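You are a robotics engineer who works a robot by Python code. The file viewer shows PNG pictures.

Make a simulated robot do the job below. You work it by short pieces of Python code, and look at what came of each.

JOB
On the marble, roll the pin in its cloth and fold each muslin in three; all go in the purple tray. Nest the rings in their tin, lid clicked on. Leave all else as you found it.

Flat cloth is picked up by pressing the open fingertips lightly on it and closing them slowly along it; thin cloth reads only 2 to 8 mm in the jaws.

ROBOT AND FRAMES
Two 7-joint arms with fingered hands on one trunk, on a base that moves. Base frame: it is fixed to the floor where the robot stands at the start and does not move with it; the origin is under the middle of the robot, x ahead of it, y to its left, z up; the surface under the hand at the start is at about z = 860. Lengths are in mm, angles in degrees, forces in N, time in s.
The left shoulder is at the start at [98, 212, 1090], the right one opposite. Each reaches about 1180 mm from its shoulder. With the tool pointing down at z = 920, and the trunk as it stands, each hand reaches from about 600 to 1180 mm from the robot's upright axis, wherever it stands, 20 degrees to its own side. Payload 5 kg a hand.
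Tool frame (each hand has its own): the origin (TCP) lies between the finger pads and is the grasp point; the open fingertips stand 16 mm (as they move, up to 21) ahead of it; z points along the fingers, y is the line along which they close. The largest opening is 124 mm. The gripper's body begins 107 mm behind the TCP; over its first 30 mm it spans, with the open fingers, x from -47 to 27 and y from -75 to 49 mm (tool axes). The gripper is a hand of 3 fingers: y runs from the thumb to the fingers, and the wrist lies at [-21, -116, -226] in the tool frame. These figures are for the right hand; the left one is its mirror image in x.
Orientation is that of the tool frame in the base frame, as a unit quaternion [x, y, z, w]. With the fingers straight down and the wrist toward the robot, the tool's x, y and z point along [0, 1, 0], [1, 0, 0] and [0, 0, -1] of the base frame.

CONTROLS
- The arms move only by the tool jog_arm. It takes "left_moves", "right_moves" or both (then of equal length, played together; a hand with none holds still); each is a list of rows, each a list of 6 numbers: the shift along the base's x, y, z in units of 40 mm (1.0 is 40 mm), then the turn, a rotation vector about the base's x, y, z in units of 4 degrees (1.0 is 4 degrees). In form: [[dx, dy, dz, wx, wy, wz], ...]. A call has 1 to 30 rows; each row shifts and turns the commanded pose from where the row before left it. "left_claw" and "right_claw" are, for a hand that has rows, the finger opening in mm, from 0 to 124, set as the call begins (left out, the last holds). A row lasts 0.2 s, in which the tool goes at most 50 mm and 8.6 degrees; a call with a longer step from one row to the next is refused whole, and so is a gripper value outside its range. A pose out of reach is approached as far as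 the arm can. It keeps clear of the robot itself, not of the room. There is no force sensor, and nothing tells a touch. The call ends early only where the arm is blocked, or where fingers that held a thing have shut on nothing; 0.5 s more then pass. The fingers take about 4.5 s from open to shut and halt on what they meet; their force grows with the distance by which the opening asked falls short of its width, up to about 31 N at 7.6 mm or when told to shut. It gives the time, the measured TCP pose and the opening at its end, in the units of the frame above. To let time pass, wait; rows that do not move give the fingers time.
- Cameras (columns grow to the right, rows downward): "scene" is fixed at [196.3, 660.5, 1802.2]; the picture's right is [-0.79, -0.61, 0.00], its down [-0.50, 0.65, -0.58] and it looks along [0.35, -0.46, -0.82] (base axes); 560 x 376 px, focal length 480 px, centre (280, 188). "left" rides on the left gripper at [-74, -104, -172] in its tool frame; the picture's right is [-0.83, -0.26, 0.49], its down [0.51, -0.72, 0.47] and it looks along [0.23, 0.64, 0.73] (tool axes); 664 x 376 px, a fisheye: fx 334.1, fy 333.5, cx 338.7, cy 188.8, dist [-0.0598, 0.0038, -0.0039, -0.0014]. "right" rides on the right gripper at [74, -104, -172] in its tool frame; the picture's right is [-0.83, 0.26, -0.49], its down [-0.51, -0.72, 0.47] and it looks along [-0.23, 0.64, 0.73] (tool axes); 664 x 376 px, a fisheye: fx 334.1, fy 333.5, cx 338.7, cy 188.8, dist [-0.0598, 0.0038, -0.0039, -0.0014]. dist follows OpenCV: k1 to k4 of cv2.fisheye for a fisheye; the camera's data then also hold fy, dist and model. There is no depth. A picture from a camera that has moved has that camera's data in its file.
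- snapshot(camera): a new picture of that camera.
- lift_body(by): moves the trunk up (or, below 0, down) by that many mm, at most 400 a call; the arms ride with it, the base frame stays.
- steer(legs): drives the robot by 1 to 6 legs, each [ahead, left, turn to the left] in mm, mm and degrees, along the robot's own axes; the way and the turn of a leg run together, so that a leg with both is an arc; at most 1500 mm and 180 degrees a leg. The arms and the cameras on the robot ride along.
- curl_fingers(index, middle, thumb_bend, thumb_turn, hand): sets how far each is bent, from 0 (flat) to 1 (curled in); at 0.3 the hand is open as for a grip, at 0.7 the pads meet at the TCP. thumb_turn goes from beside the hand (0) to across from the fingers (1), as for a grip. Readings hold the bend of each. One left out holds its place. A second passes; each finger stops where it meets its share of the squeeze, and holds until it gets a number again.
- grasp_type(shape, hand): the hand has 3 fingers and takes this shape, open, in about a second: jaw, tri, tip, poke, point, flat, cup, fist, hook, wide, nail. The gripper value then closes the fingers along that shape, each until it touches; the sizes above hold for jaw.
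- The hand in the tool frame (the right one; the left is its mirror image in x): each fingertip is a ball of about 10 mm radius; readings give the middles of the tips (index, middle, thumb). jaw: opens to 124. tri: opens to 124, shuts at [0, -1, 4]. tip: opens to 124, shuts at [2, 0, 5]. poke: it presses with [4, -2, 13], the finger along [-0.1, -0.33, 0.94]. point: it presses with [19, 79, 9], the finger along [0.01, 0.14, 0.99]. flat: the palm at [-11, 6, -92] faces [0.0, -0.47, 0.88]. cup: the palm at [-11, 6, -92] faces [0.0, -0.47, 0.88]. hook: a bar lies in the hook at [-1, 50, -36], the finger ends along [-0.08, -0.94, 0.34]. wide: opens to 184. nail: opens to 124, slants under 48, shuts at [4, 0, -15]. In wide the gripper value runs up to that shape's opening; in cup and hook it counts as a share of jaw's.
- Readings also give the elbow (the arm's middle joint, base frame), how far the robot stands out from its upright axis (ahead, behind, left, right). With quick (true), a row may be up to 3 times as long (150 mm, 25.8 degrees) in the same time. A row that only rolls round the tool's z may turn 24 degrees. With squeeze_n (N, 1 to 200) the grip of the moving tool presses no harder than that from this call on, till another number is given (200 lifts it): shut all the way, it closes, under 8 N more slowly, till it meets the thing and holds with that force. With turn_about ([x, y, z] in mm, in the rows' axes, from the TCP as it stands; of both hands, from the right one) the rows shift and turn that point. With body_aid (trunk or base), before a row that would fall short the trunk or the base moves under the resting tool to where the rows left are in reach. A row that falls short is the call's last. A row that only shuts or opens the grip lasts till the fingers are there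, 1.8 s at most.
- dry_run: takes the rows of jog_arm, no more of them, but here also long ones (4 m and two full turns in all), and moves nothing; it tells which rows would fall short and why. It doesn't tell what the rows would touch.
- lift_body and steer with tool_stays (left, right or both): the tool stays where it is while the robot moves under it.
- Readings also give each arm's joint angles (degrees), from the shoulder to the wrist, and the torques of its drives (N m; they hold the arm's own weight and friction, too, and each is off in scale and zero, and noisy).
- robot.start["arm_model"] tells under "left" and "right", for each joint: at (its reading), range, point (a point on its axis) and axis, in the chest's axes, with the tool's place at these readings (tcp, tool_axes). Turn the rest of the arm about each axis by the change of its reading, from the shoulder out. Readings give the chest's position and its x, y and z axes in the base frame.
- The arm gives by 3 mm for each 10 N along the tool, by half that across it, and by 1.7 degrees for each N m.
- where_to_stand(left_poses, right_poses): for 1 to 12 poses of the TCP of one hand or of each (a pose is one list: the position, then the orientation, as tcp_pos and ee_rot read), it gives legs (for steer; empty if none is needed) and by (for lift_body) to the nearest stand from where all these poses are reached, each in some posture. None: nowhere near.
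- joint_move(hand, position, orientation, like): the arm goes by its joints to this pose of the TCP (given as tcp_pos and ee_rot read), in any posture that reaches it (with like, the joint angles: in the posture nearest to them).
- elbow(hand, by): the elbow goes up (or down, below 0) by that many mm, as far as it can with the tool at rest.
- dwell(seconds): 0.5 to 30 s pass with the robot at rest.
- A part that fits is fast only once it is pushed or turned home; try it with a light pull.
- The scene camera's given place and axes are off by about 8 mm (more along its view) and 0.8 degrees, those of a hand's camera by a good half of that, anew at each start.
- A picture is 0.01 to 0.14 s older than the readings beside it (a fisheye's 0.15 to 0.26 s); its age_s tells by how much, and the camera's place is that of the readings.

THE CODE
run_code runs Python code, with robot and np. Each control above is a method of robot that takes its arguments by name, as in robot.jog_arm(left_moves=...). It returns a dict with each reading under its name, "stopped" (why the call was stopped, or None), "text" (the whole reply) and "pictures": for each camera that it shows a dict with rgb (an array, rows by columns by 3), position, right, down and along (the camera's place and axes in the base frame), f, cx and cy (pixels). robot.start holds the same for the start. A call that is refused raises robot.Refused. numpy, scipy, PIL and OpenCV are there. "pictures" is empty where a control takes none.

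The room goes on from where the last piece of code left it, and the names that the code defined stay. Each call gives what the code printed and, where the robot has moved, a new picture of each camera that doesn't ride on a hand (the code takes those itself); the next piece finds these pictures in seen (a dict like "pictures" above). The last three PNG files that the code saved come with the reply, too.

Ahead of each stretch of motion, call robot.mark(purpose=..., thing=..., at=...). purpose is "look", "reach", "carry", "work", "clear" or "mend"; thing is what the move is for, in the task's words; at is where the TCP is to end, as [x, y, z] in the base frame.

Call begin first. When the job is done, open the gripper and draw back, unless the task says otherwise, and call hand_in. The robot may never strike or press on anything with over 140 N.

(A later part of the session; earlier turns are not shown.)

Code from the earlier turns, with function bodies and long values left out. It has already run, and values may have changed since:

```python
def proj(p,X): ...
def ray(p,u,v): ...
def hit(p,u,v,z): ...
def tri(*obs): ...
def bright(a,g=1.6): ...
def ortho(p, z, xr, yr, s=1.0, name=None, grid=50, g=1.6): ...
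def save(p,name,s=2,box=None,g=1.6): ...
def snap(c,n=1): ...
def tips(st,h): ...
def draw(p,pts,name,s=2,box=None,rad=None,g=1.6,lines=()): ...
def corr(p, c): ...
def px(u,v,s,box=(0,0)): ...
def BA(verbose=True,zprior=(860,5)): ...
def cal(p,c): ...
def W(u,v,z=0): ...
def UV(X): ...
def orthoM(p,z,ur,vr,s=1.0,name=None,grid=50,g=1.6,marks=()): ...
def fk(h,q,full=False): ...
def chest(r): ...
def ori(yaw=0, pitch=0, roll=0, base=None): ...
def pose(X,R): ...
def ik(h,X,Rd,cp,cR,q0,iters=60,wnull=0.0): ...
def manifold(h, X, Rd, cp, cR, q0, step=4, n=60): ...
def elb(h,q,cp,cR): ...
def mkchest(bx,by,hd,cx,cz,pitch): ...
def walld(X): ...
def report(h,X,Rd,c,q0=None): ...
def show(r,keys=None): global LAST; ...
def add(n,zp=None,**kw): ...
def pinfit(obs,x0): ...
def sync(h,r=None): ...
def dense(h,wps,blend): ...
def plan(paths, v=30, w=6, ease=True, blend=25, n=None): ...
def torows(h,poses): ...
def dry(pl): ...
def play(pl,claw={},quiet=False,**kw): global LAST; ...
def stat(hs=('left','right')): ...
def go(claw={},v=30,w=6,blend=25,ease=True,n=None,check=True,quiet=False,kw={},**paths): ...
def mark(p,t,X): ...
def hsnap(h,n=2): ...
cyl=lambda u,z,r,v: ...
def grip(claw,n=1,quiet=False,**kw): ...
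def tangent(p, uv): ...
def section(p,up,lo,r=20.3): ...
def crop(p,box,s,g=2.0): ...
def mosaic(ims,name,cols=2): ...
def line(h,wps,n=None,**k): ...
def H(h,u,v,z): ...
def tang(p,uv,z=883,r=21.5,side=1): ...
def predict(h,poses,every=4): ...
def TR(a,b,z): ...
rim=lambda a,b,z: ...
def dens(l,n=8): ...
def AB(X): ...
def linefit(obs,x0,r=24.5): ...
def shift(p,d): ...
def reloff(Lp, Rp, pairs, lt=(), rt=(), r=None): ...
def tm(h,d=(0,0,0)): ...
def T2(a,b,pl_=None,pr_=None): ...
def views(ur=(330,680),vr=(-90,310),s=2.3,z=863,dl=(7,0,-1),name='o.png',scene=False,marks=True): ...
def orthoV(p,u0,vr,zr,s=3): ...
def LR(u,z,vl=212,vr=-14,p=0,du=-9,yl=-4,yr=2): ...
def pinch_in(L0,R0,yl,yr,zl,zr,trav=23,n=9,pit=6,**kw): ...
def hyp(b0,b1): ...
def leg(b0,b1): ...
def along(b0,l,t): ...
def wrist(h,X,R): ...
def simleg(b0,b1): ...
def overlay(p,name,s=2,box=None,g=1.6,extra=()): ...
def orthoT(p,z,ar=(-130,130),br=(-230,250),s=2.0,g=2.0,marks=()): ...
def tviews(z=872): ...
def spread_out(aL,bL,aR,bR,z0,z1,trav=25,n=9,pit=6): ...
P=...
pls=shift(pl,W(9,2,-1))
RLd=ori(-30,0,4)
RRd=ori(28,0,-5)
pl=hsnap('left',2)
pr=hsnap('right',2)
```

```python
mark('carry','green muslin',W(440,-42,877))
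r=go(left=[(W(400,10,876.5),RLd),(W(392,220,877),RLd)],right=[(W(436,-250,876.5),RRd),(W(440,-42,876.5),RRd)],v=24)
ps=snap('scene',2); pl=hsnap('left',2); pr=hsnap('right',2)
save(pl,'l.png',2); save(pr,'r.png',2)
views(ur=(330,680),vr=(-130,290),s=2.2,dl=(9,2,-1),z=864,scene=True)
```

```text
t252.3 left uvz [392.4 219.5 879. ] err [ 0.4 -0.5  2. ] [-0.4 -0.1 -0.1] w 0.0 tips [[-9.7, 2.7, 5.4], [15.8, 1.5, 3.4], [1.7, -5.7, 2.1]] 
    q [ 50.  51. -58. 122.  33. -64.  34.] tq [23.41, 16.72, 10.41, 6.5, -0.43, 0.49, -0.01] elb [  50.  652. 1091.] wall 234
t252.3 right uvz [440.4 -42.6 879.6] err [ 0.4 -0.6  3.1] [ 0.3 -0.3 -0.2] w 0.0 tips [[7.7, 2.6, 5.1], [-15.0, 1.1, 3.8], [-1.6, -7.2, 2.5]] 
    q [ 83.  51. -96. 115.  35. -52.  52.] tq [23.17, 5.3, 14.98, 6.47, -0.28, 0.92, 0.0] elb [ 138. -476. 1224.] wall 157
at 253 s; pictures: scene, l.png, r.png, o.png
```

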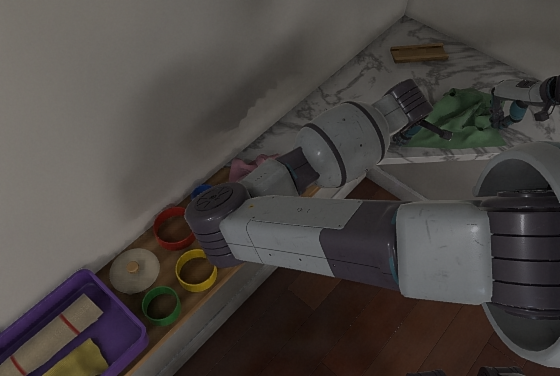

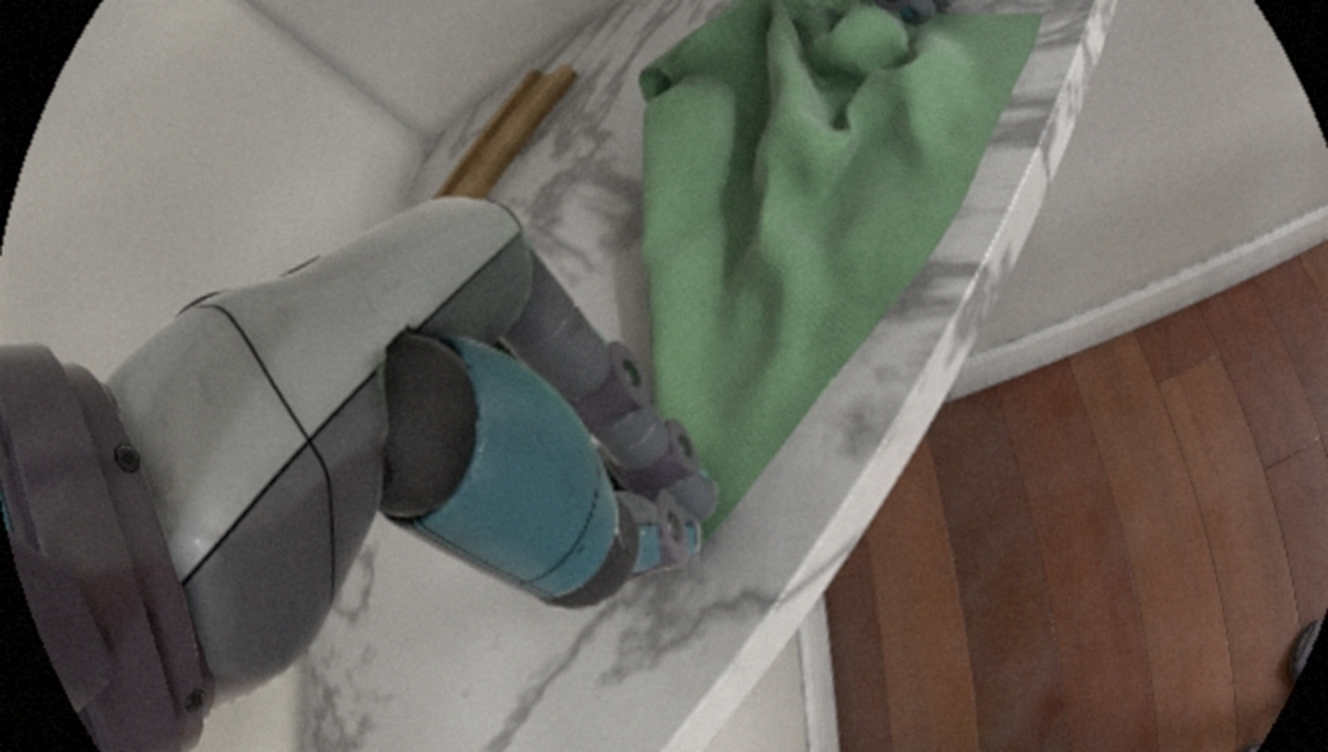

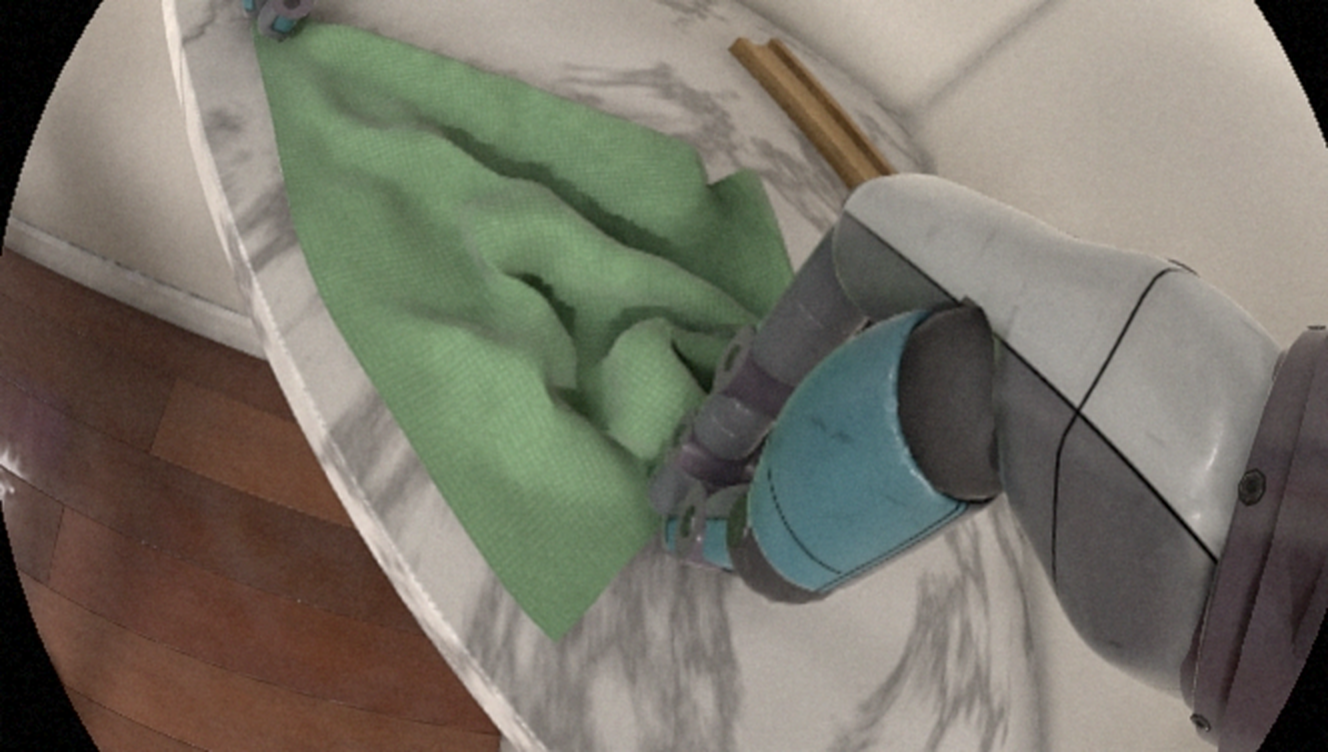

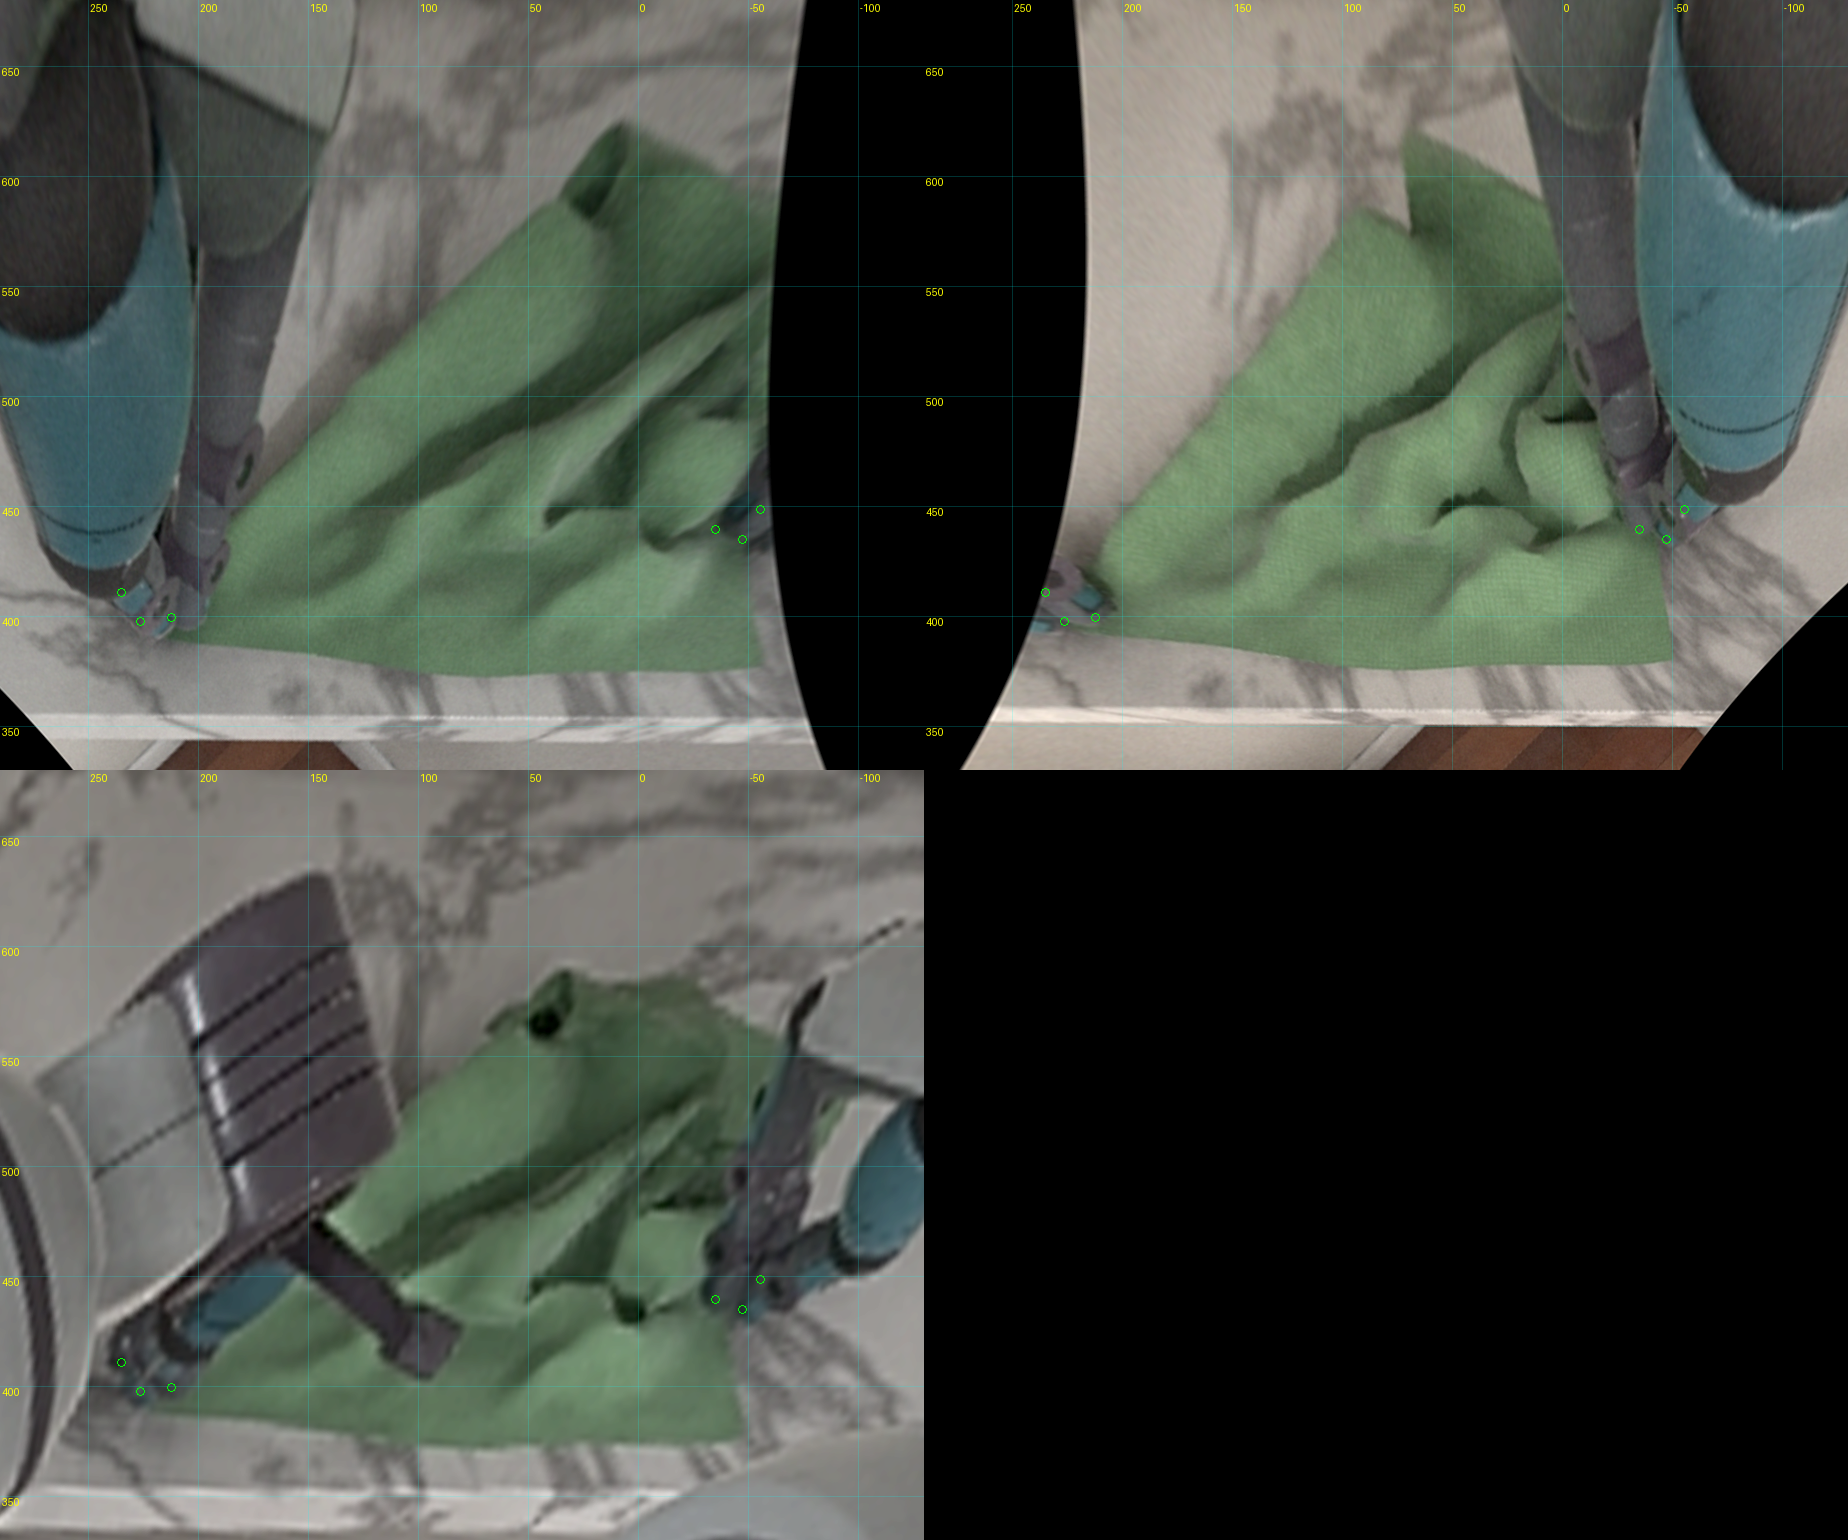

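```python
mark('reach','green muslin',W(409,-15,877))
RLp=ori(-68); RRp=ori(45)
r=go(left=[(W(392,220,890),RLd),(W(394,205,903),ori(-50,0,2)),(W(399,180,895),RLp)],right=[(W(440,-42,890),RRd),(W(425,-32,905),ori(36,0,-2)),(W(408,-15,895),RRp)],claw={'left':44,'right':44},v=[13,10,10],w=7,blend=8)
pl=hsnap('left',2); pr=hsnap('right',2)
save(pl,'l.png',2); save(pr,'r.png',2)
views(ur=(330,600),vr=(-110,280),s=2.4,dl=(9,2,-1),z=864)
```

```text
t255.5 left uvz [400.1 179.9 895.9] err [ 1.1 -0.1  0.9] [ 0.1 -0.3  0. ] w 42.9 tips [[-9.1, 30.5, 4.9], [16.0, 31.1, 3.9], [-0.1, -33.1, 4.2]] 
    q [ 61.  50. -64. 112.  71. -55. -15.] tq [30.97, 12.32, 14.33, 6.57, 0.28, 1.34, 0.33] elb [ 101.  643. 1126.] wall 204
t255.5 right uvz [408.2 -15.3 894.5] err [ 0.2 -0.3 -0.5] [ 0.2 -0.1 -0.2] w 42.9 tips [[8.1, 30.6, 4.2], [-15.7, 31.0, 4.5], [0.0, -33.0, 4.3]] 
    q [  88.   53. -100.  116.   51.  -41.   32.] tq [27.66, 5.43, 18.95, 5.77, -0.39, 1.29, -0.01] elb [ 138. -485. 1250.] wall 152
at 256 s; pictures: scene, l.png, r.png, o.png
```

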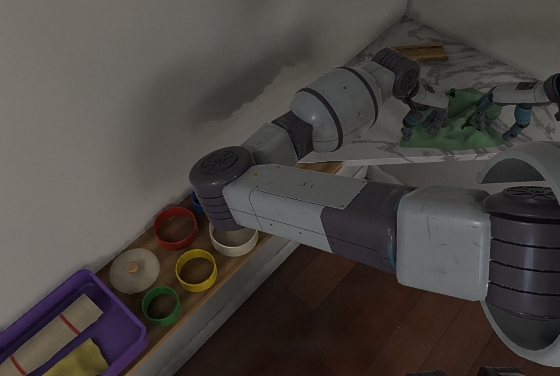

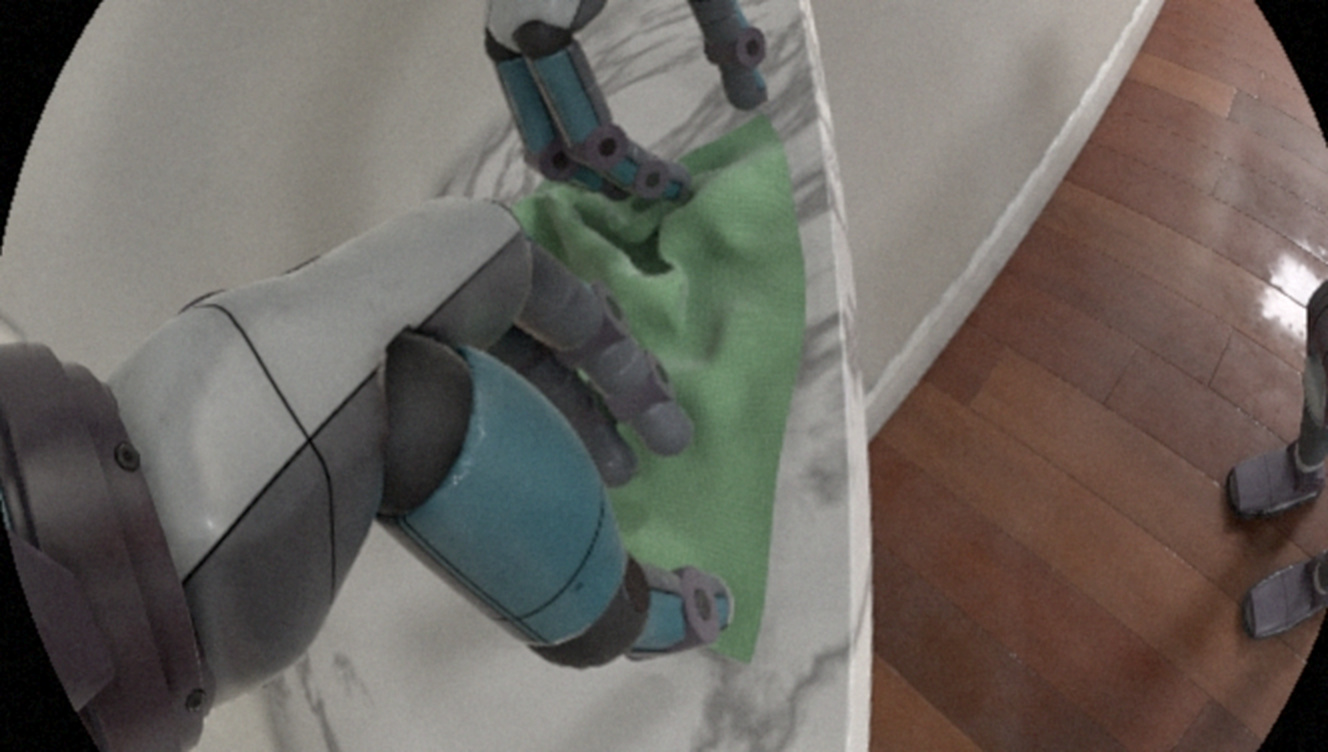

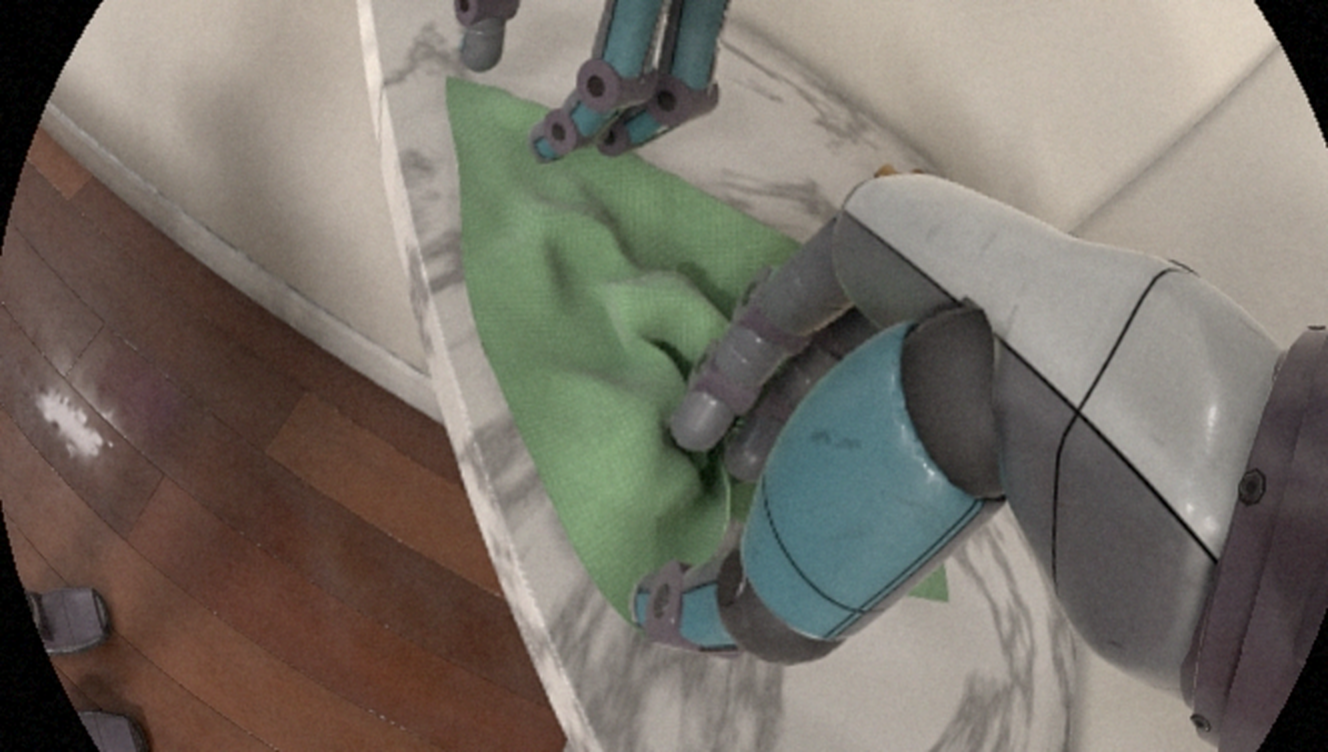

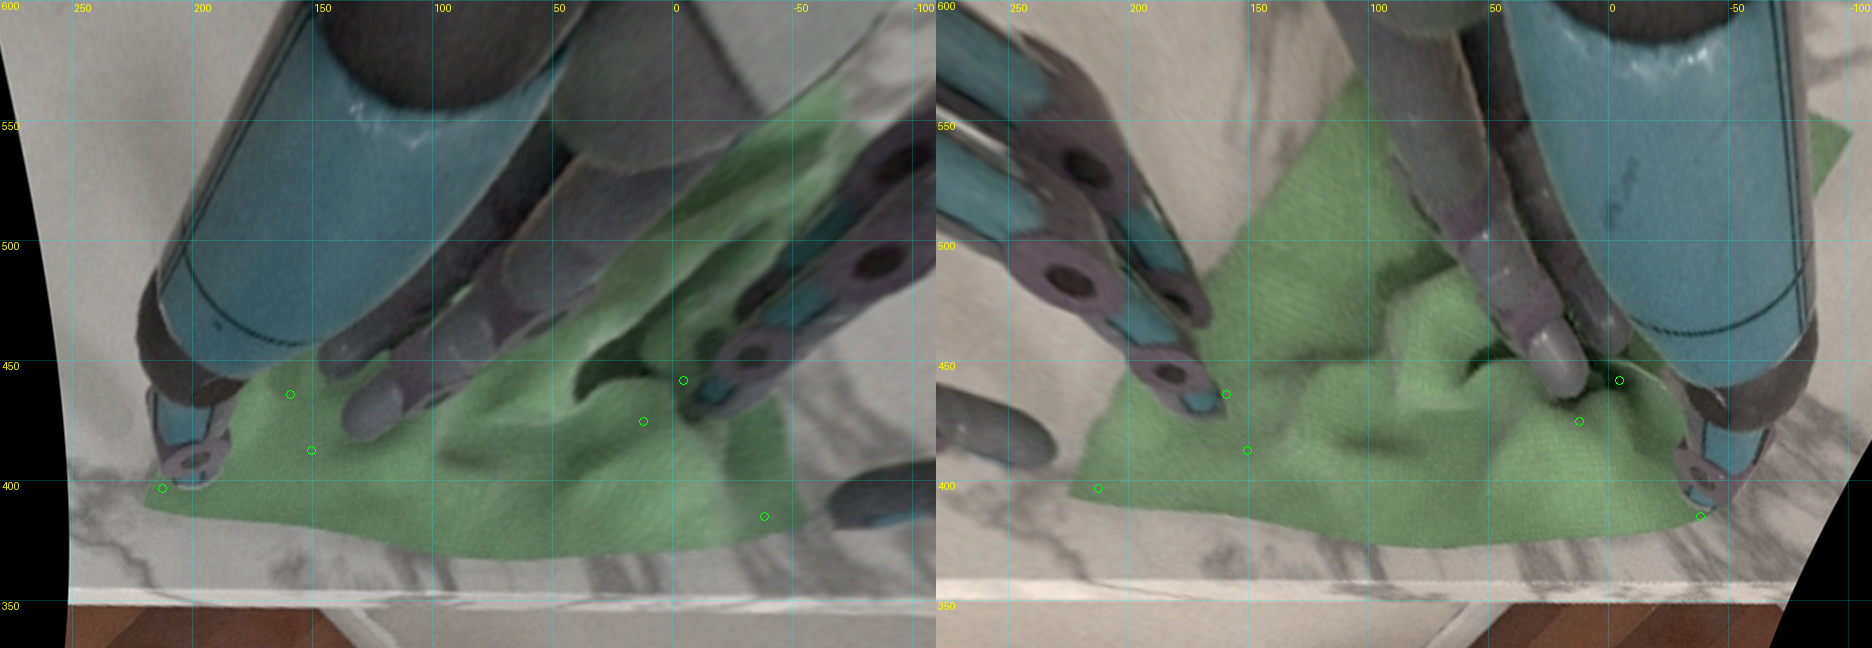

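```python
RRp=ori(55)
r=go(left=[(W(399,174,885),RLp),(W(399,174,876),RLp)],right=[(W(409,-9,886),RRp),(W(409,-9,876),RRp)],v=8,blend=0)
P=pinch_in((399,174),(409,-9),-68,55,876,876,trav=16,n=8,pit=0)
r=play(P,{'left':0,'right':0},squeeze_n=25)
pl=hsnap('left',2); pr=hsnap('right',2)
save(pl,'l.png',2); save(pr,'r.png',2)
```

```text
t256.5 left uvz [399.8 174.4 878.3] err [0.8 0.4 2.3] [ 0.  -0.3  0.1] w 42.9 tips [[-9.1, 30.5, 4.9], [16.0, 31.1, 3.9], [-0.1, -33.1, 4.2]] 
    q [ 60.  49. -64. 111.  69. -54. -15.] tq [29.24, 13.68, 12.65, 6.27, 0.06, 0.77, 0.22] elb [ 101.  637. 1117.] wall 209
t256.5 right uvz [409.6  -8.6 879. ] err [0.6 0.4 3. ] [ 0.  -0.3 -0.2] w 43.2 tips [[8.1, 30.6, 4.2], [-15.7, 31.0, 4.5], [0.0, -33.0, 4.3]] 
    q [  90.   51. -103.  112.   61.  -35.   16.] tq [24.57, 4.52, 14.89, 4.21, -0.28, 0.73, -0.13] elb [ 150. -475. 1255.] wall 150
t258.8 left uvz [404.8 159.1 878.6] err [-0.2 -0.   2.6] [ 0.1 -0.3  0.1] w 0.0 tips [[-8.4, 5.1, 5.3], [15.1, 2.6, 4.4], [0.8, -10.8, 4.4]] 
    q [ 60.  47. -64. 110.  68. -55. -14.] tq [28.11, 10.25, 10.67, 5.7, 0.17, 1.26, 0.21] elb [ 111.  626. 1111.] wall 210
t258.8 right uvz [417.3   3.7 880. ] err [-0.9 -0.4  4. ] [-0.   0.1 -0.2] w 0.0 tips [[7.5, 4.1, 4.8], [-14.9, 2.1, 5.1], [-1.0, -15.7, 4.9]] 
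    q [  90.   49. -103.  111.   62.  -36.   16.] tq [25.7, 3.36, 15.11, 3.68, -0.44, 1.07, -0.1] elb [ 162. -465. 1253.] wall 149
at 259 s; pictures: scene, l.png, r.png
```

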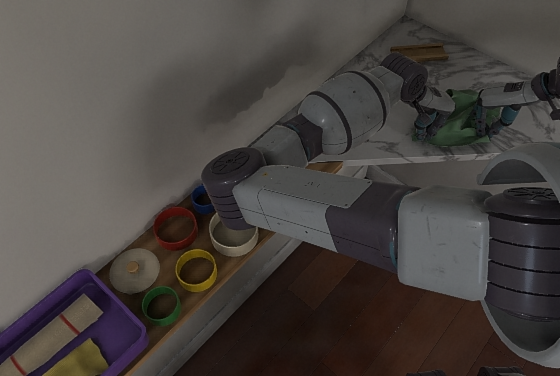

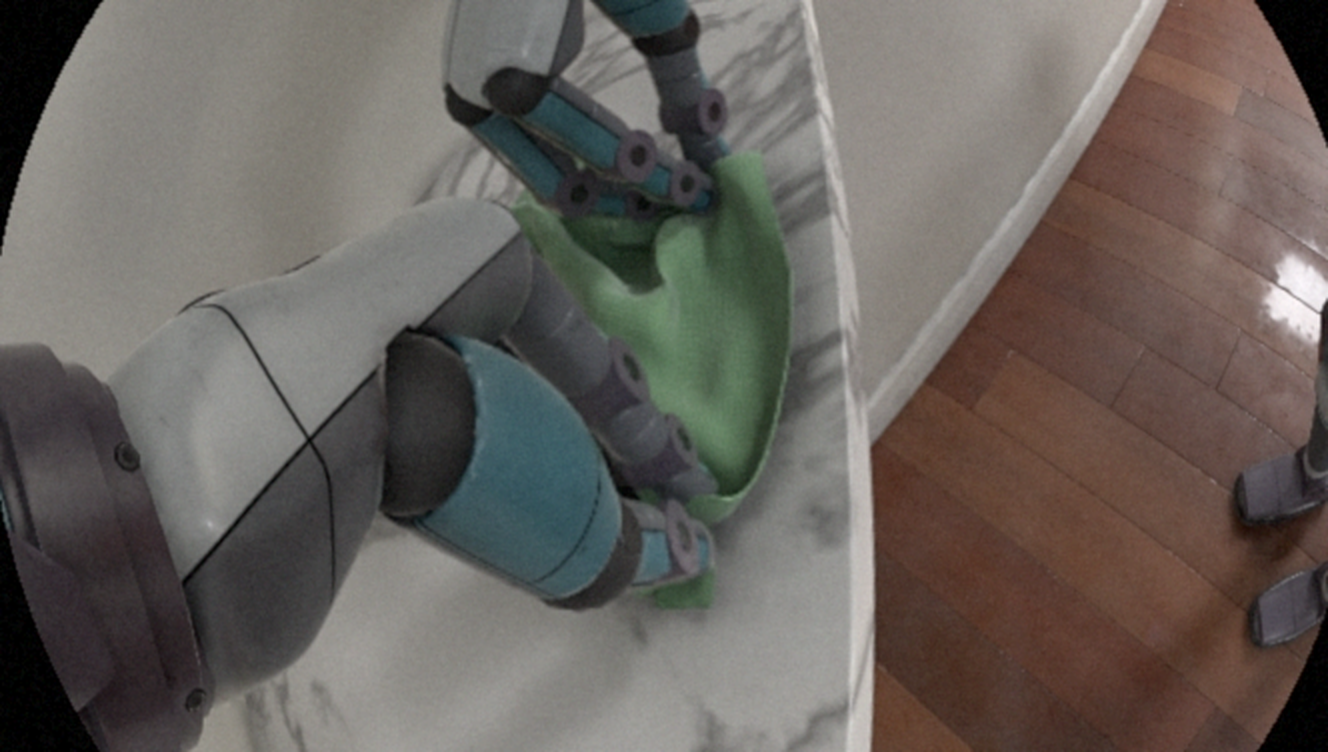

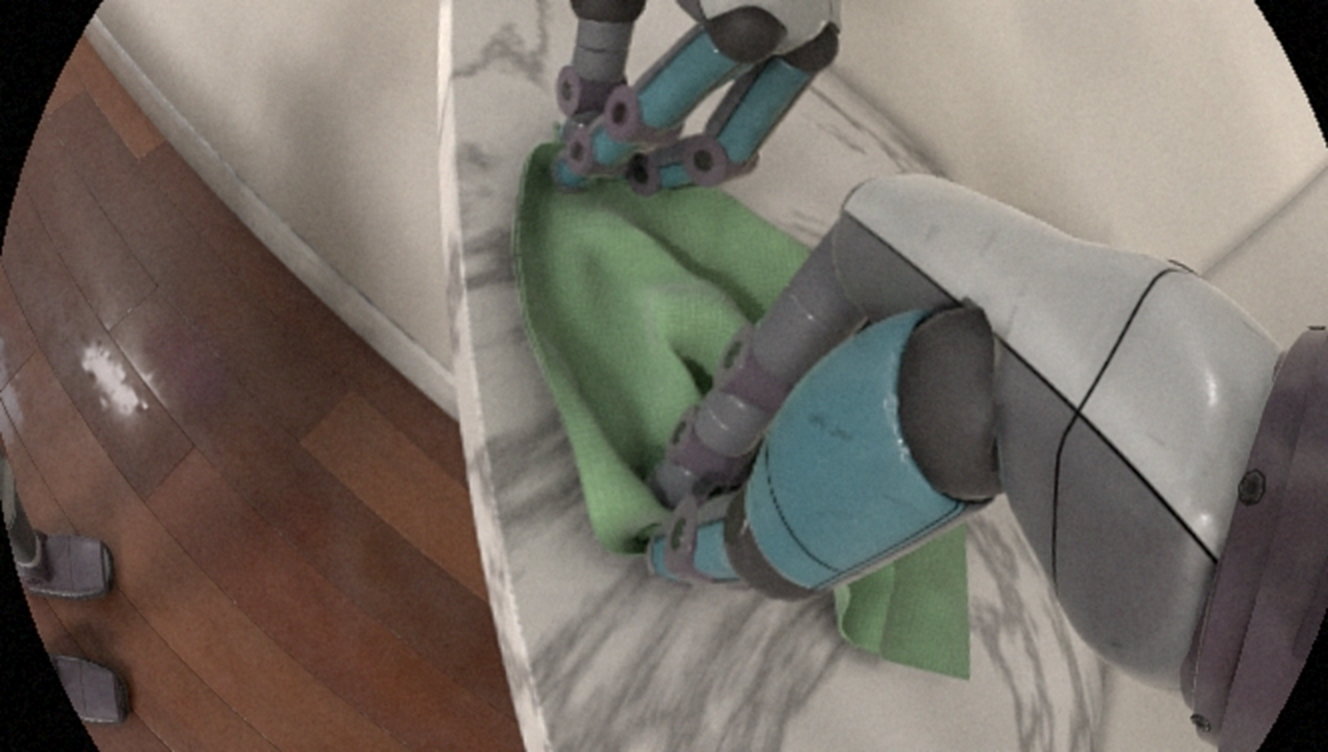

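```python
mark('work','green muslin',W(333,5,1125))
RLq=ori(-35); RRq=ori(30)
r=go(left=[(W(405,160,900),RLp),(W(398,176,975),RLq)],right=[(W(418,4,900),RRp),(W(408,3,975),RRq)],v=[12,22],w=7)
pl=hsnap('left',1); pr=hsnap('right',1)
save(pl,'l.png',2); save(pr,'r.png',2)
```

```text
t261.7 left uvz [398.3 176.  975.4] err [ 0.3 -0.   0.4] [-0.2 -0.1  0.1] w 0.0 tips [[-9.3, 2.7, 5.3], [14.9, 3.2, 5.1], [2.3, -10.7, 3.9]] 
    q [ 60.  49. -58. 124.  46. -69.  32.] tq [29.3, 11.29, 12.82, 5.48, -0.43, 1.25, 0.23] elb [ 101.  642. 1127.] wall 205
t261.7 right uvz [408.6   2.1 974.9] err [ 0.6 -0.9 -0.1] [ 0.2 -0.1 -0. ] w 0.0 tips [[9.9, 1.7, 4.8], [-14.0, -0.2, 3.8], [0.2, -14.0, 5.4]] 
    q [ 91.  52. -94. 123.  46. -56.  53.] tq [29.05, 4.12, 18.74, 4.84, -0.89, 0.78, -0.09] elb [ 150. -478. 1269.] wall 148
at 262 s; pictures: scene, l.png, r.png
```

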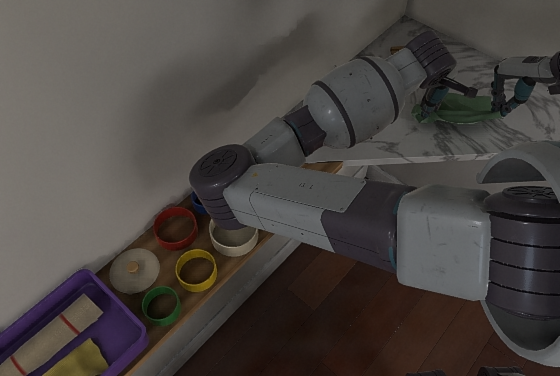

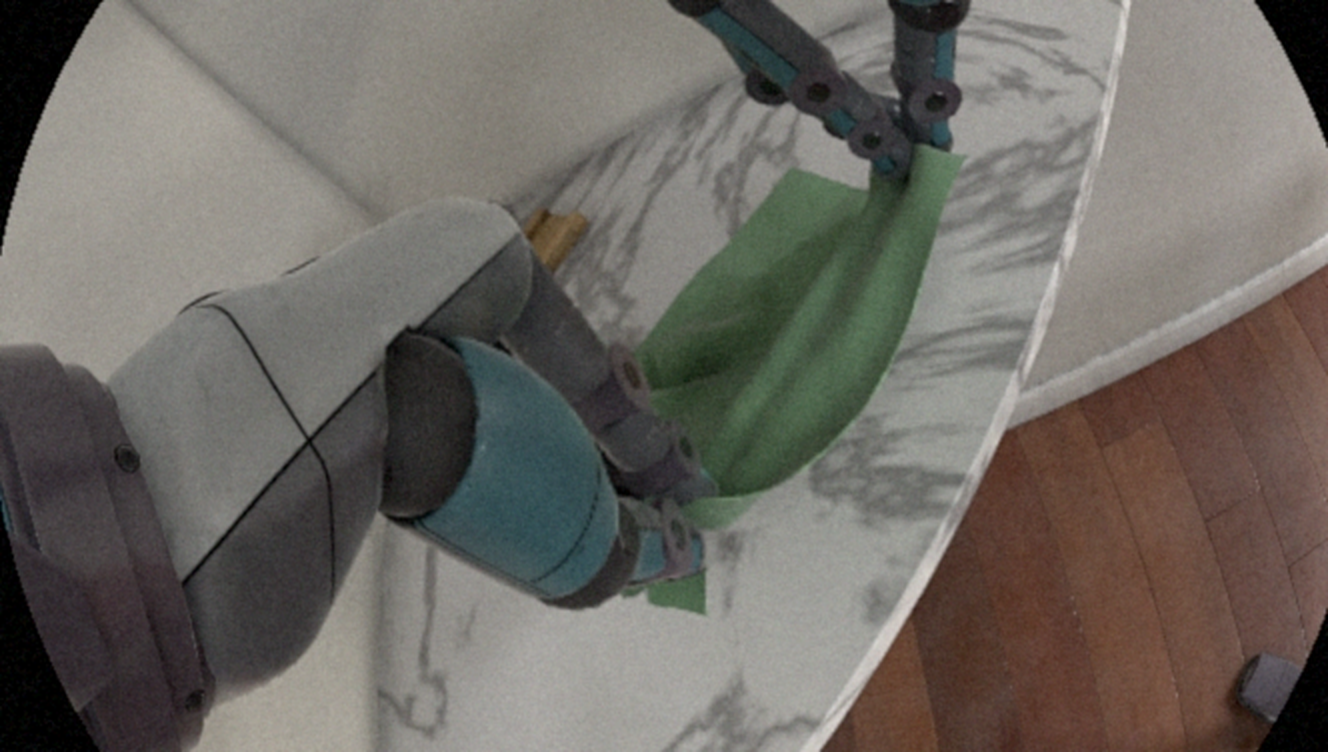

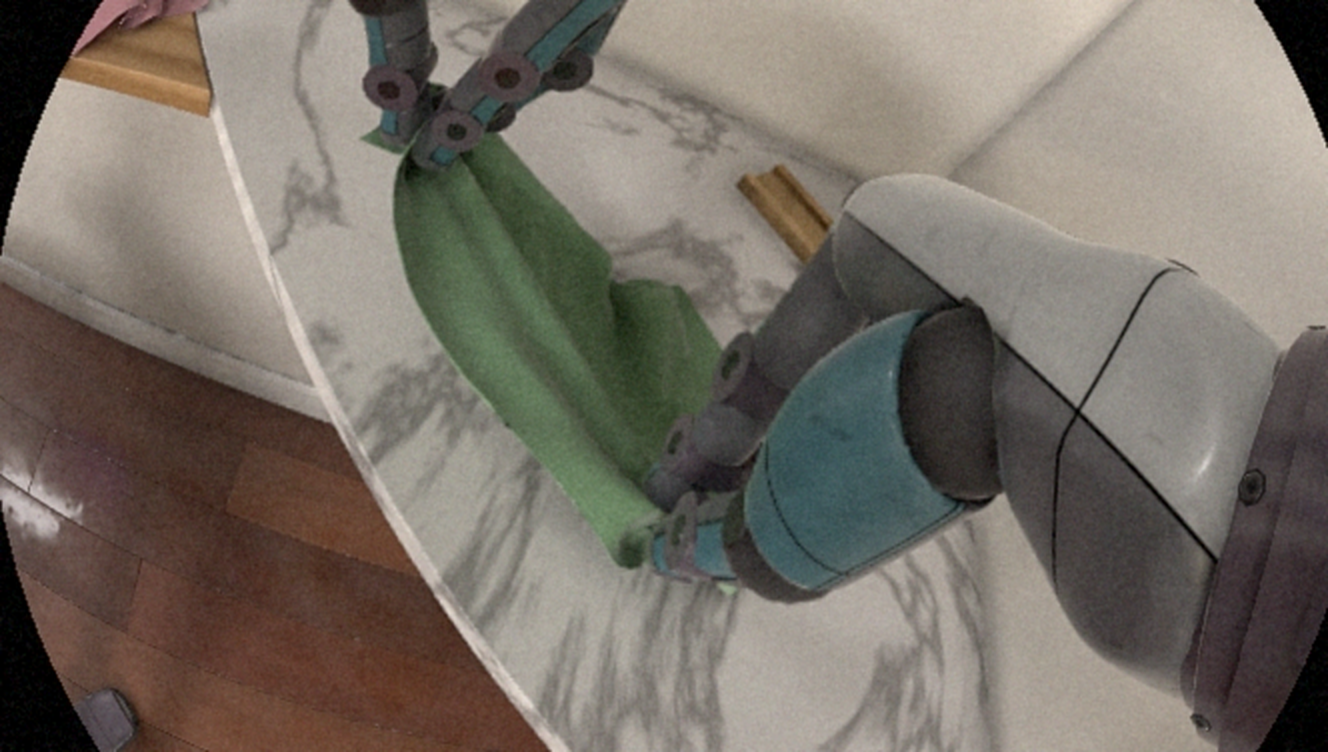

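```python
r=go(left=[(W(385,186,1080),RLq),(W(330,192,1135),RLq)],right=[(W(394,2,1080),RRq),(W(339,2,1135),RRq)],v=28)
ps=snap('scene',1); pl=hsnap('left',1); pr=hsnap('right',1)
save(pl,'l.png',2); save(pr,'r.png',2); orthoV(cal(ps,'scene'),339,(-80,280),(840,1160),3).save('o.png')
```

```text
t265.9 left uvz [ 329.9  190.2 1135.2] err [-0.1 -1.8  0.2] [-0.2 -0.3  0.1] w 0.0 tips [[-9.3, 1.6, 4.9], [14.5, 5.5, 5.8], [3.2, -11.2, 4.0]] 
    q [ 71.  53. -50. 137.  61. -83.  38.] tq [28.63, 14.12, 13.18, -1.32, -1.42, -0.89, -0.34] elb [ 118.  666. 1196.] wall 176
t265.9 right uvz [ 338.9    3.4 1135.2] err [-0.1  1.4  0.2] [ 0.4 -0.3 -0. ] w 0.0 tips [[9.9, 1.7, 4.8], [-14.0, -0.2, 3.8], [0.1, -12.6, 5.0]] 
    q [104.  56. -87. 136.  62. -68.  55.] tq [25.52, 4.78, 16.95, -1.02, -1.28, -1.22, -0.64] elb [ 132. -502. 1343.] wall 144
at 266 s; pictures: scene, l.png, r.png, o.png
```

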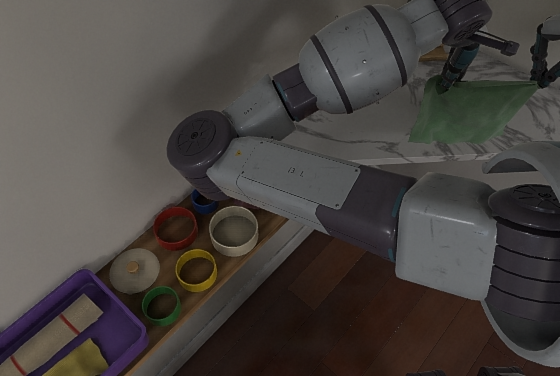

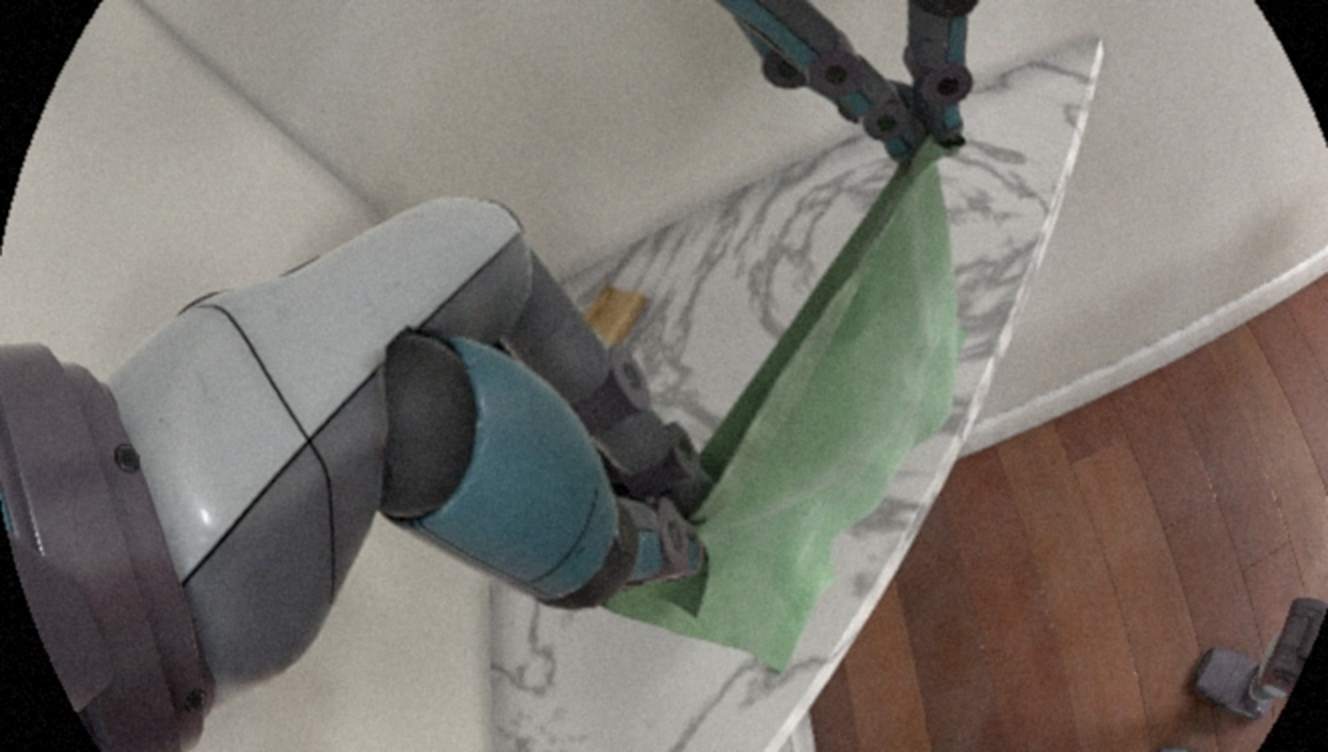

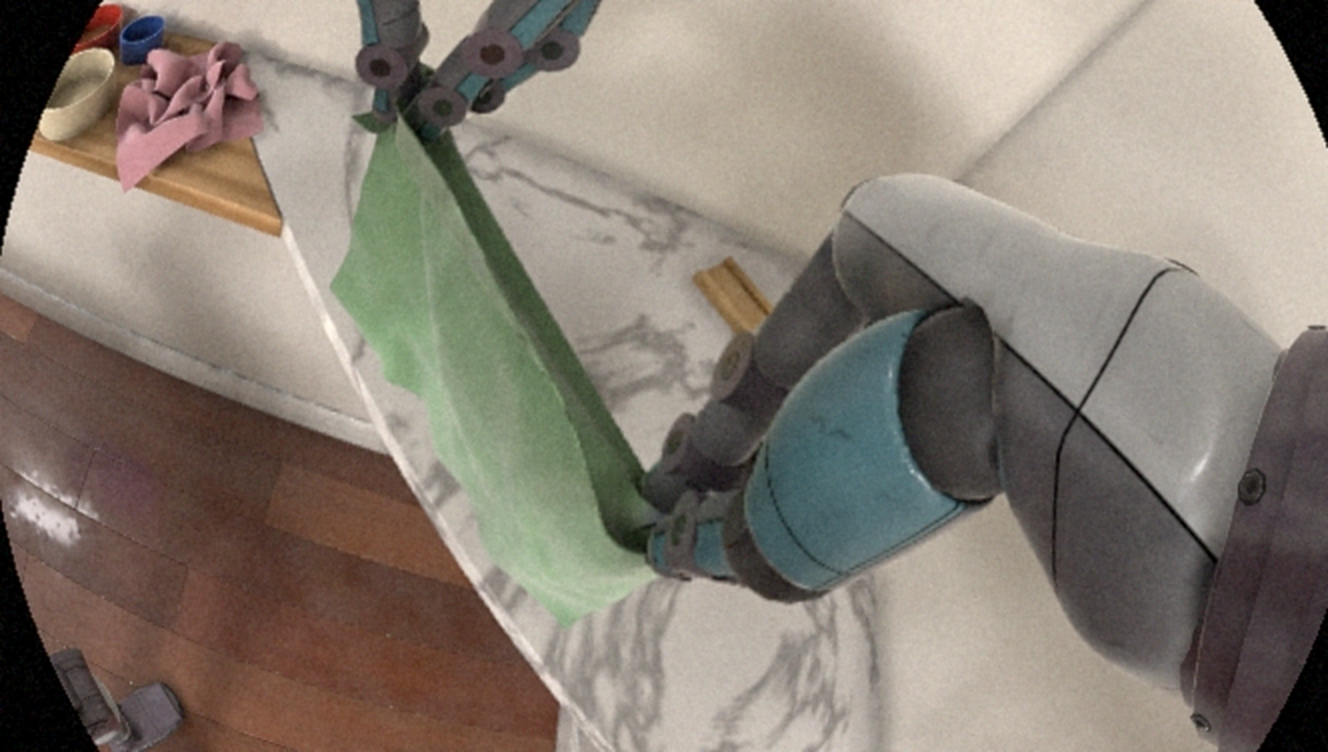

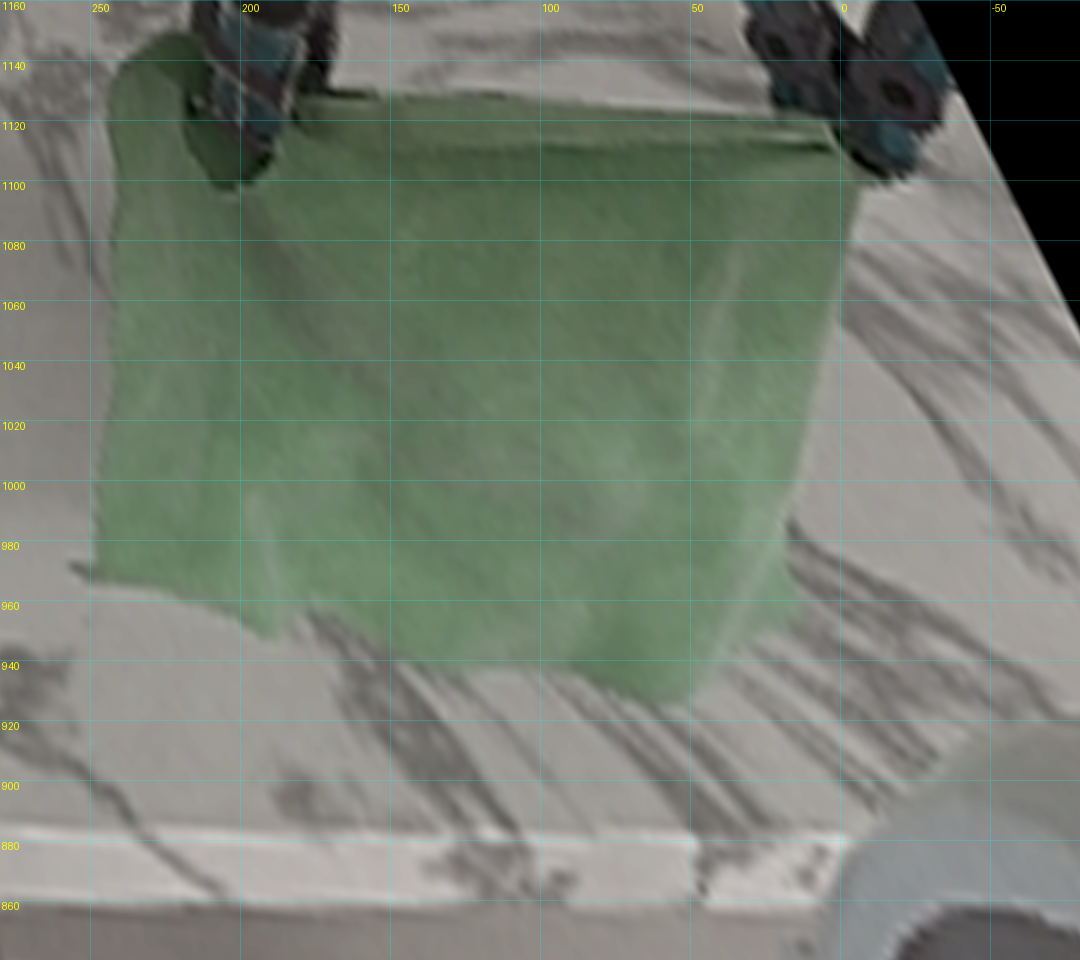

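```python
mark('work','green muslin',W(605,-25,900))
def LR2(u,z,vl,vr,du=-9): return (W(u+du,vl,z),RLq),(W(u,vr,z),RRq)
wp=[LR2(330,1020,172,-13),LR2(375,945,161,-24),LR2(470,915,160,-25),LR2(605,900,160,-25)]
r=go(left=[w[0] for w in wp],right=[w[1] for w in wp],v=[30,30,26,22],blend=25)
ps=snap('scene',2); pl=hsnap('left',2); pr=hsnap('right',2)
save(pl,'l.png',2); save(pr,'r.png',2)
views(ur=(330,680),vr=(-110,290),s=2.3,dl=(9,2,-1),z=864,scene=True)
```

```text
t270.6 left uvz [596.2 158.9 901.8] err [ 0.2 -1.1  1.8] [-0.3  0.1  0. ] w 0.0 tips [[-8.8, 1.1, 4.4], [14.0, 5.9, 5.9], [4.3, -10.6, 4.1]] 
    q [ 67.  34. -61.  89.  52. -58.  13.] tq [39.65, 9.34, 14.34, 5.75, -0.97, 0.66, 0.15] elb [ 186.  541. 1109.] wall 216
t270.6 right uvz [605.6 -24.3 901.4] err [0.6 0.7 1.4] [ 0.2 -0.  -0. ] w 0.0 tips [[9.9, 1.7, 4.8], [-14.0, -0.2, 3.8], [0.1, -12.6, 5.0]] 
    q [ 92.  40. -98.  88.  62. -40.  31.] tq [37.87, 7.25, 19.5, 1.39, -0.87, 0.33, -0.3] elb [ 217. -403. 1254.] wall 153
at 271 s; pictures: scene, l.png, r.png, o.png
```

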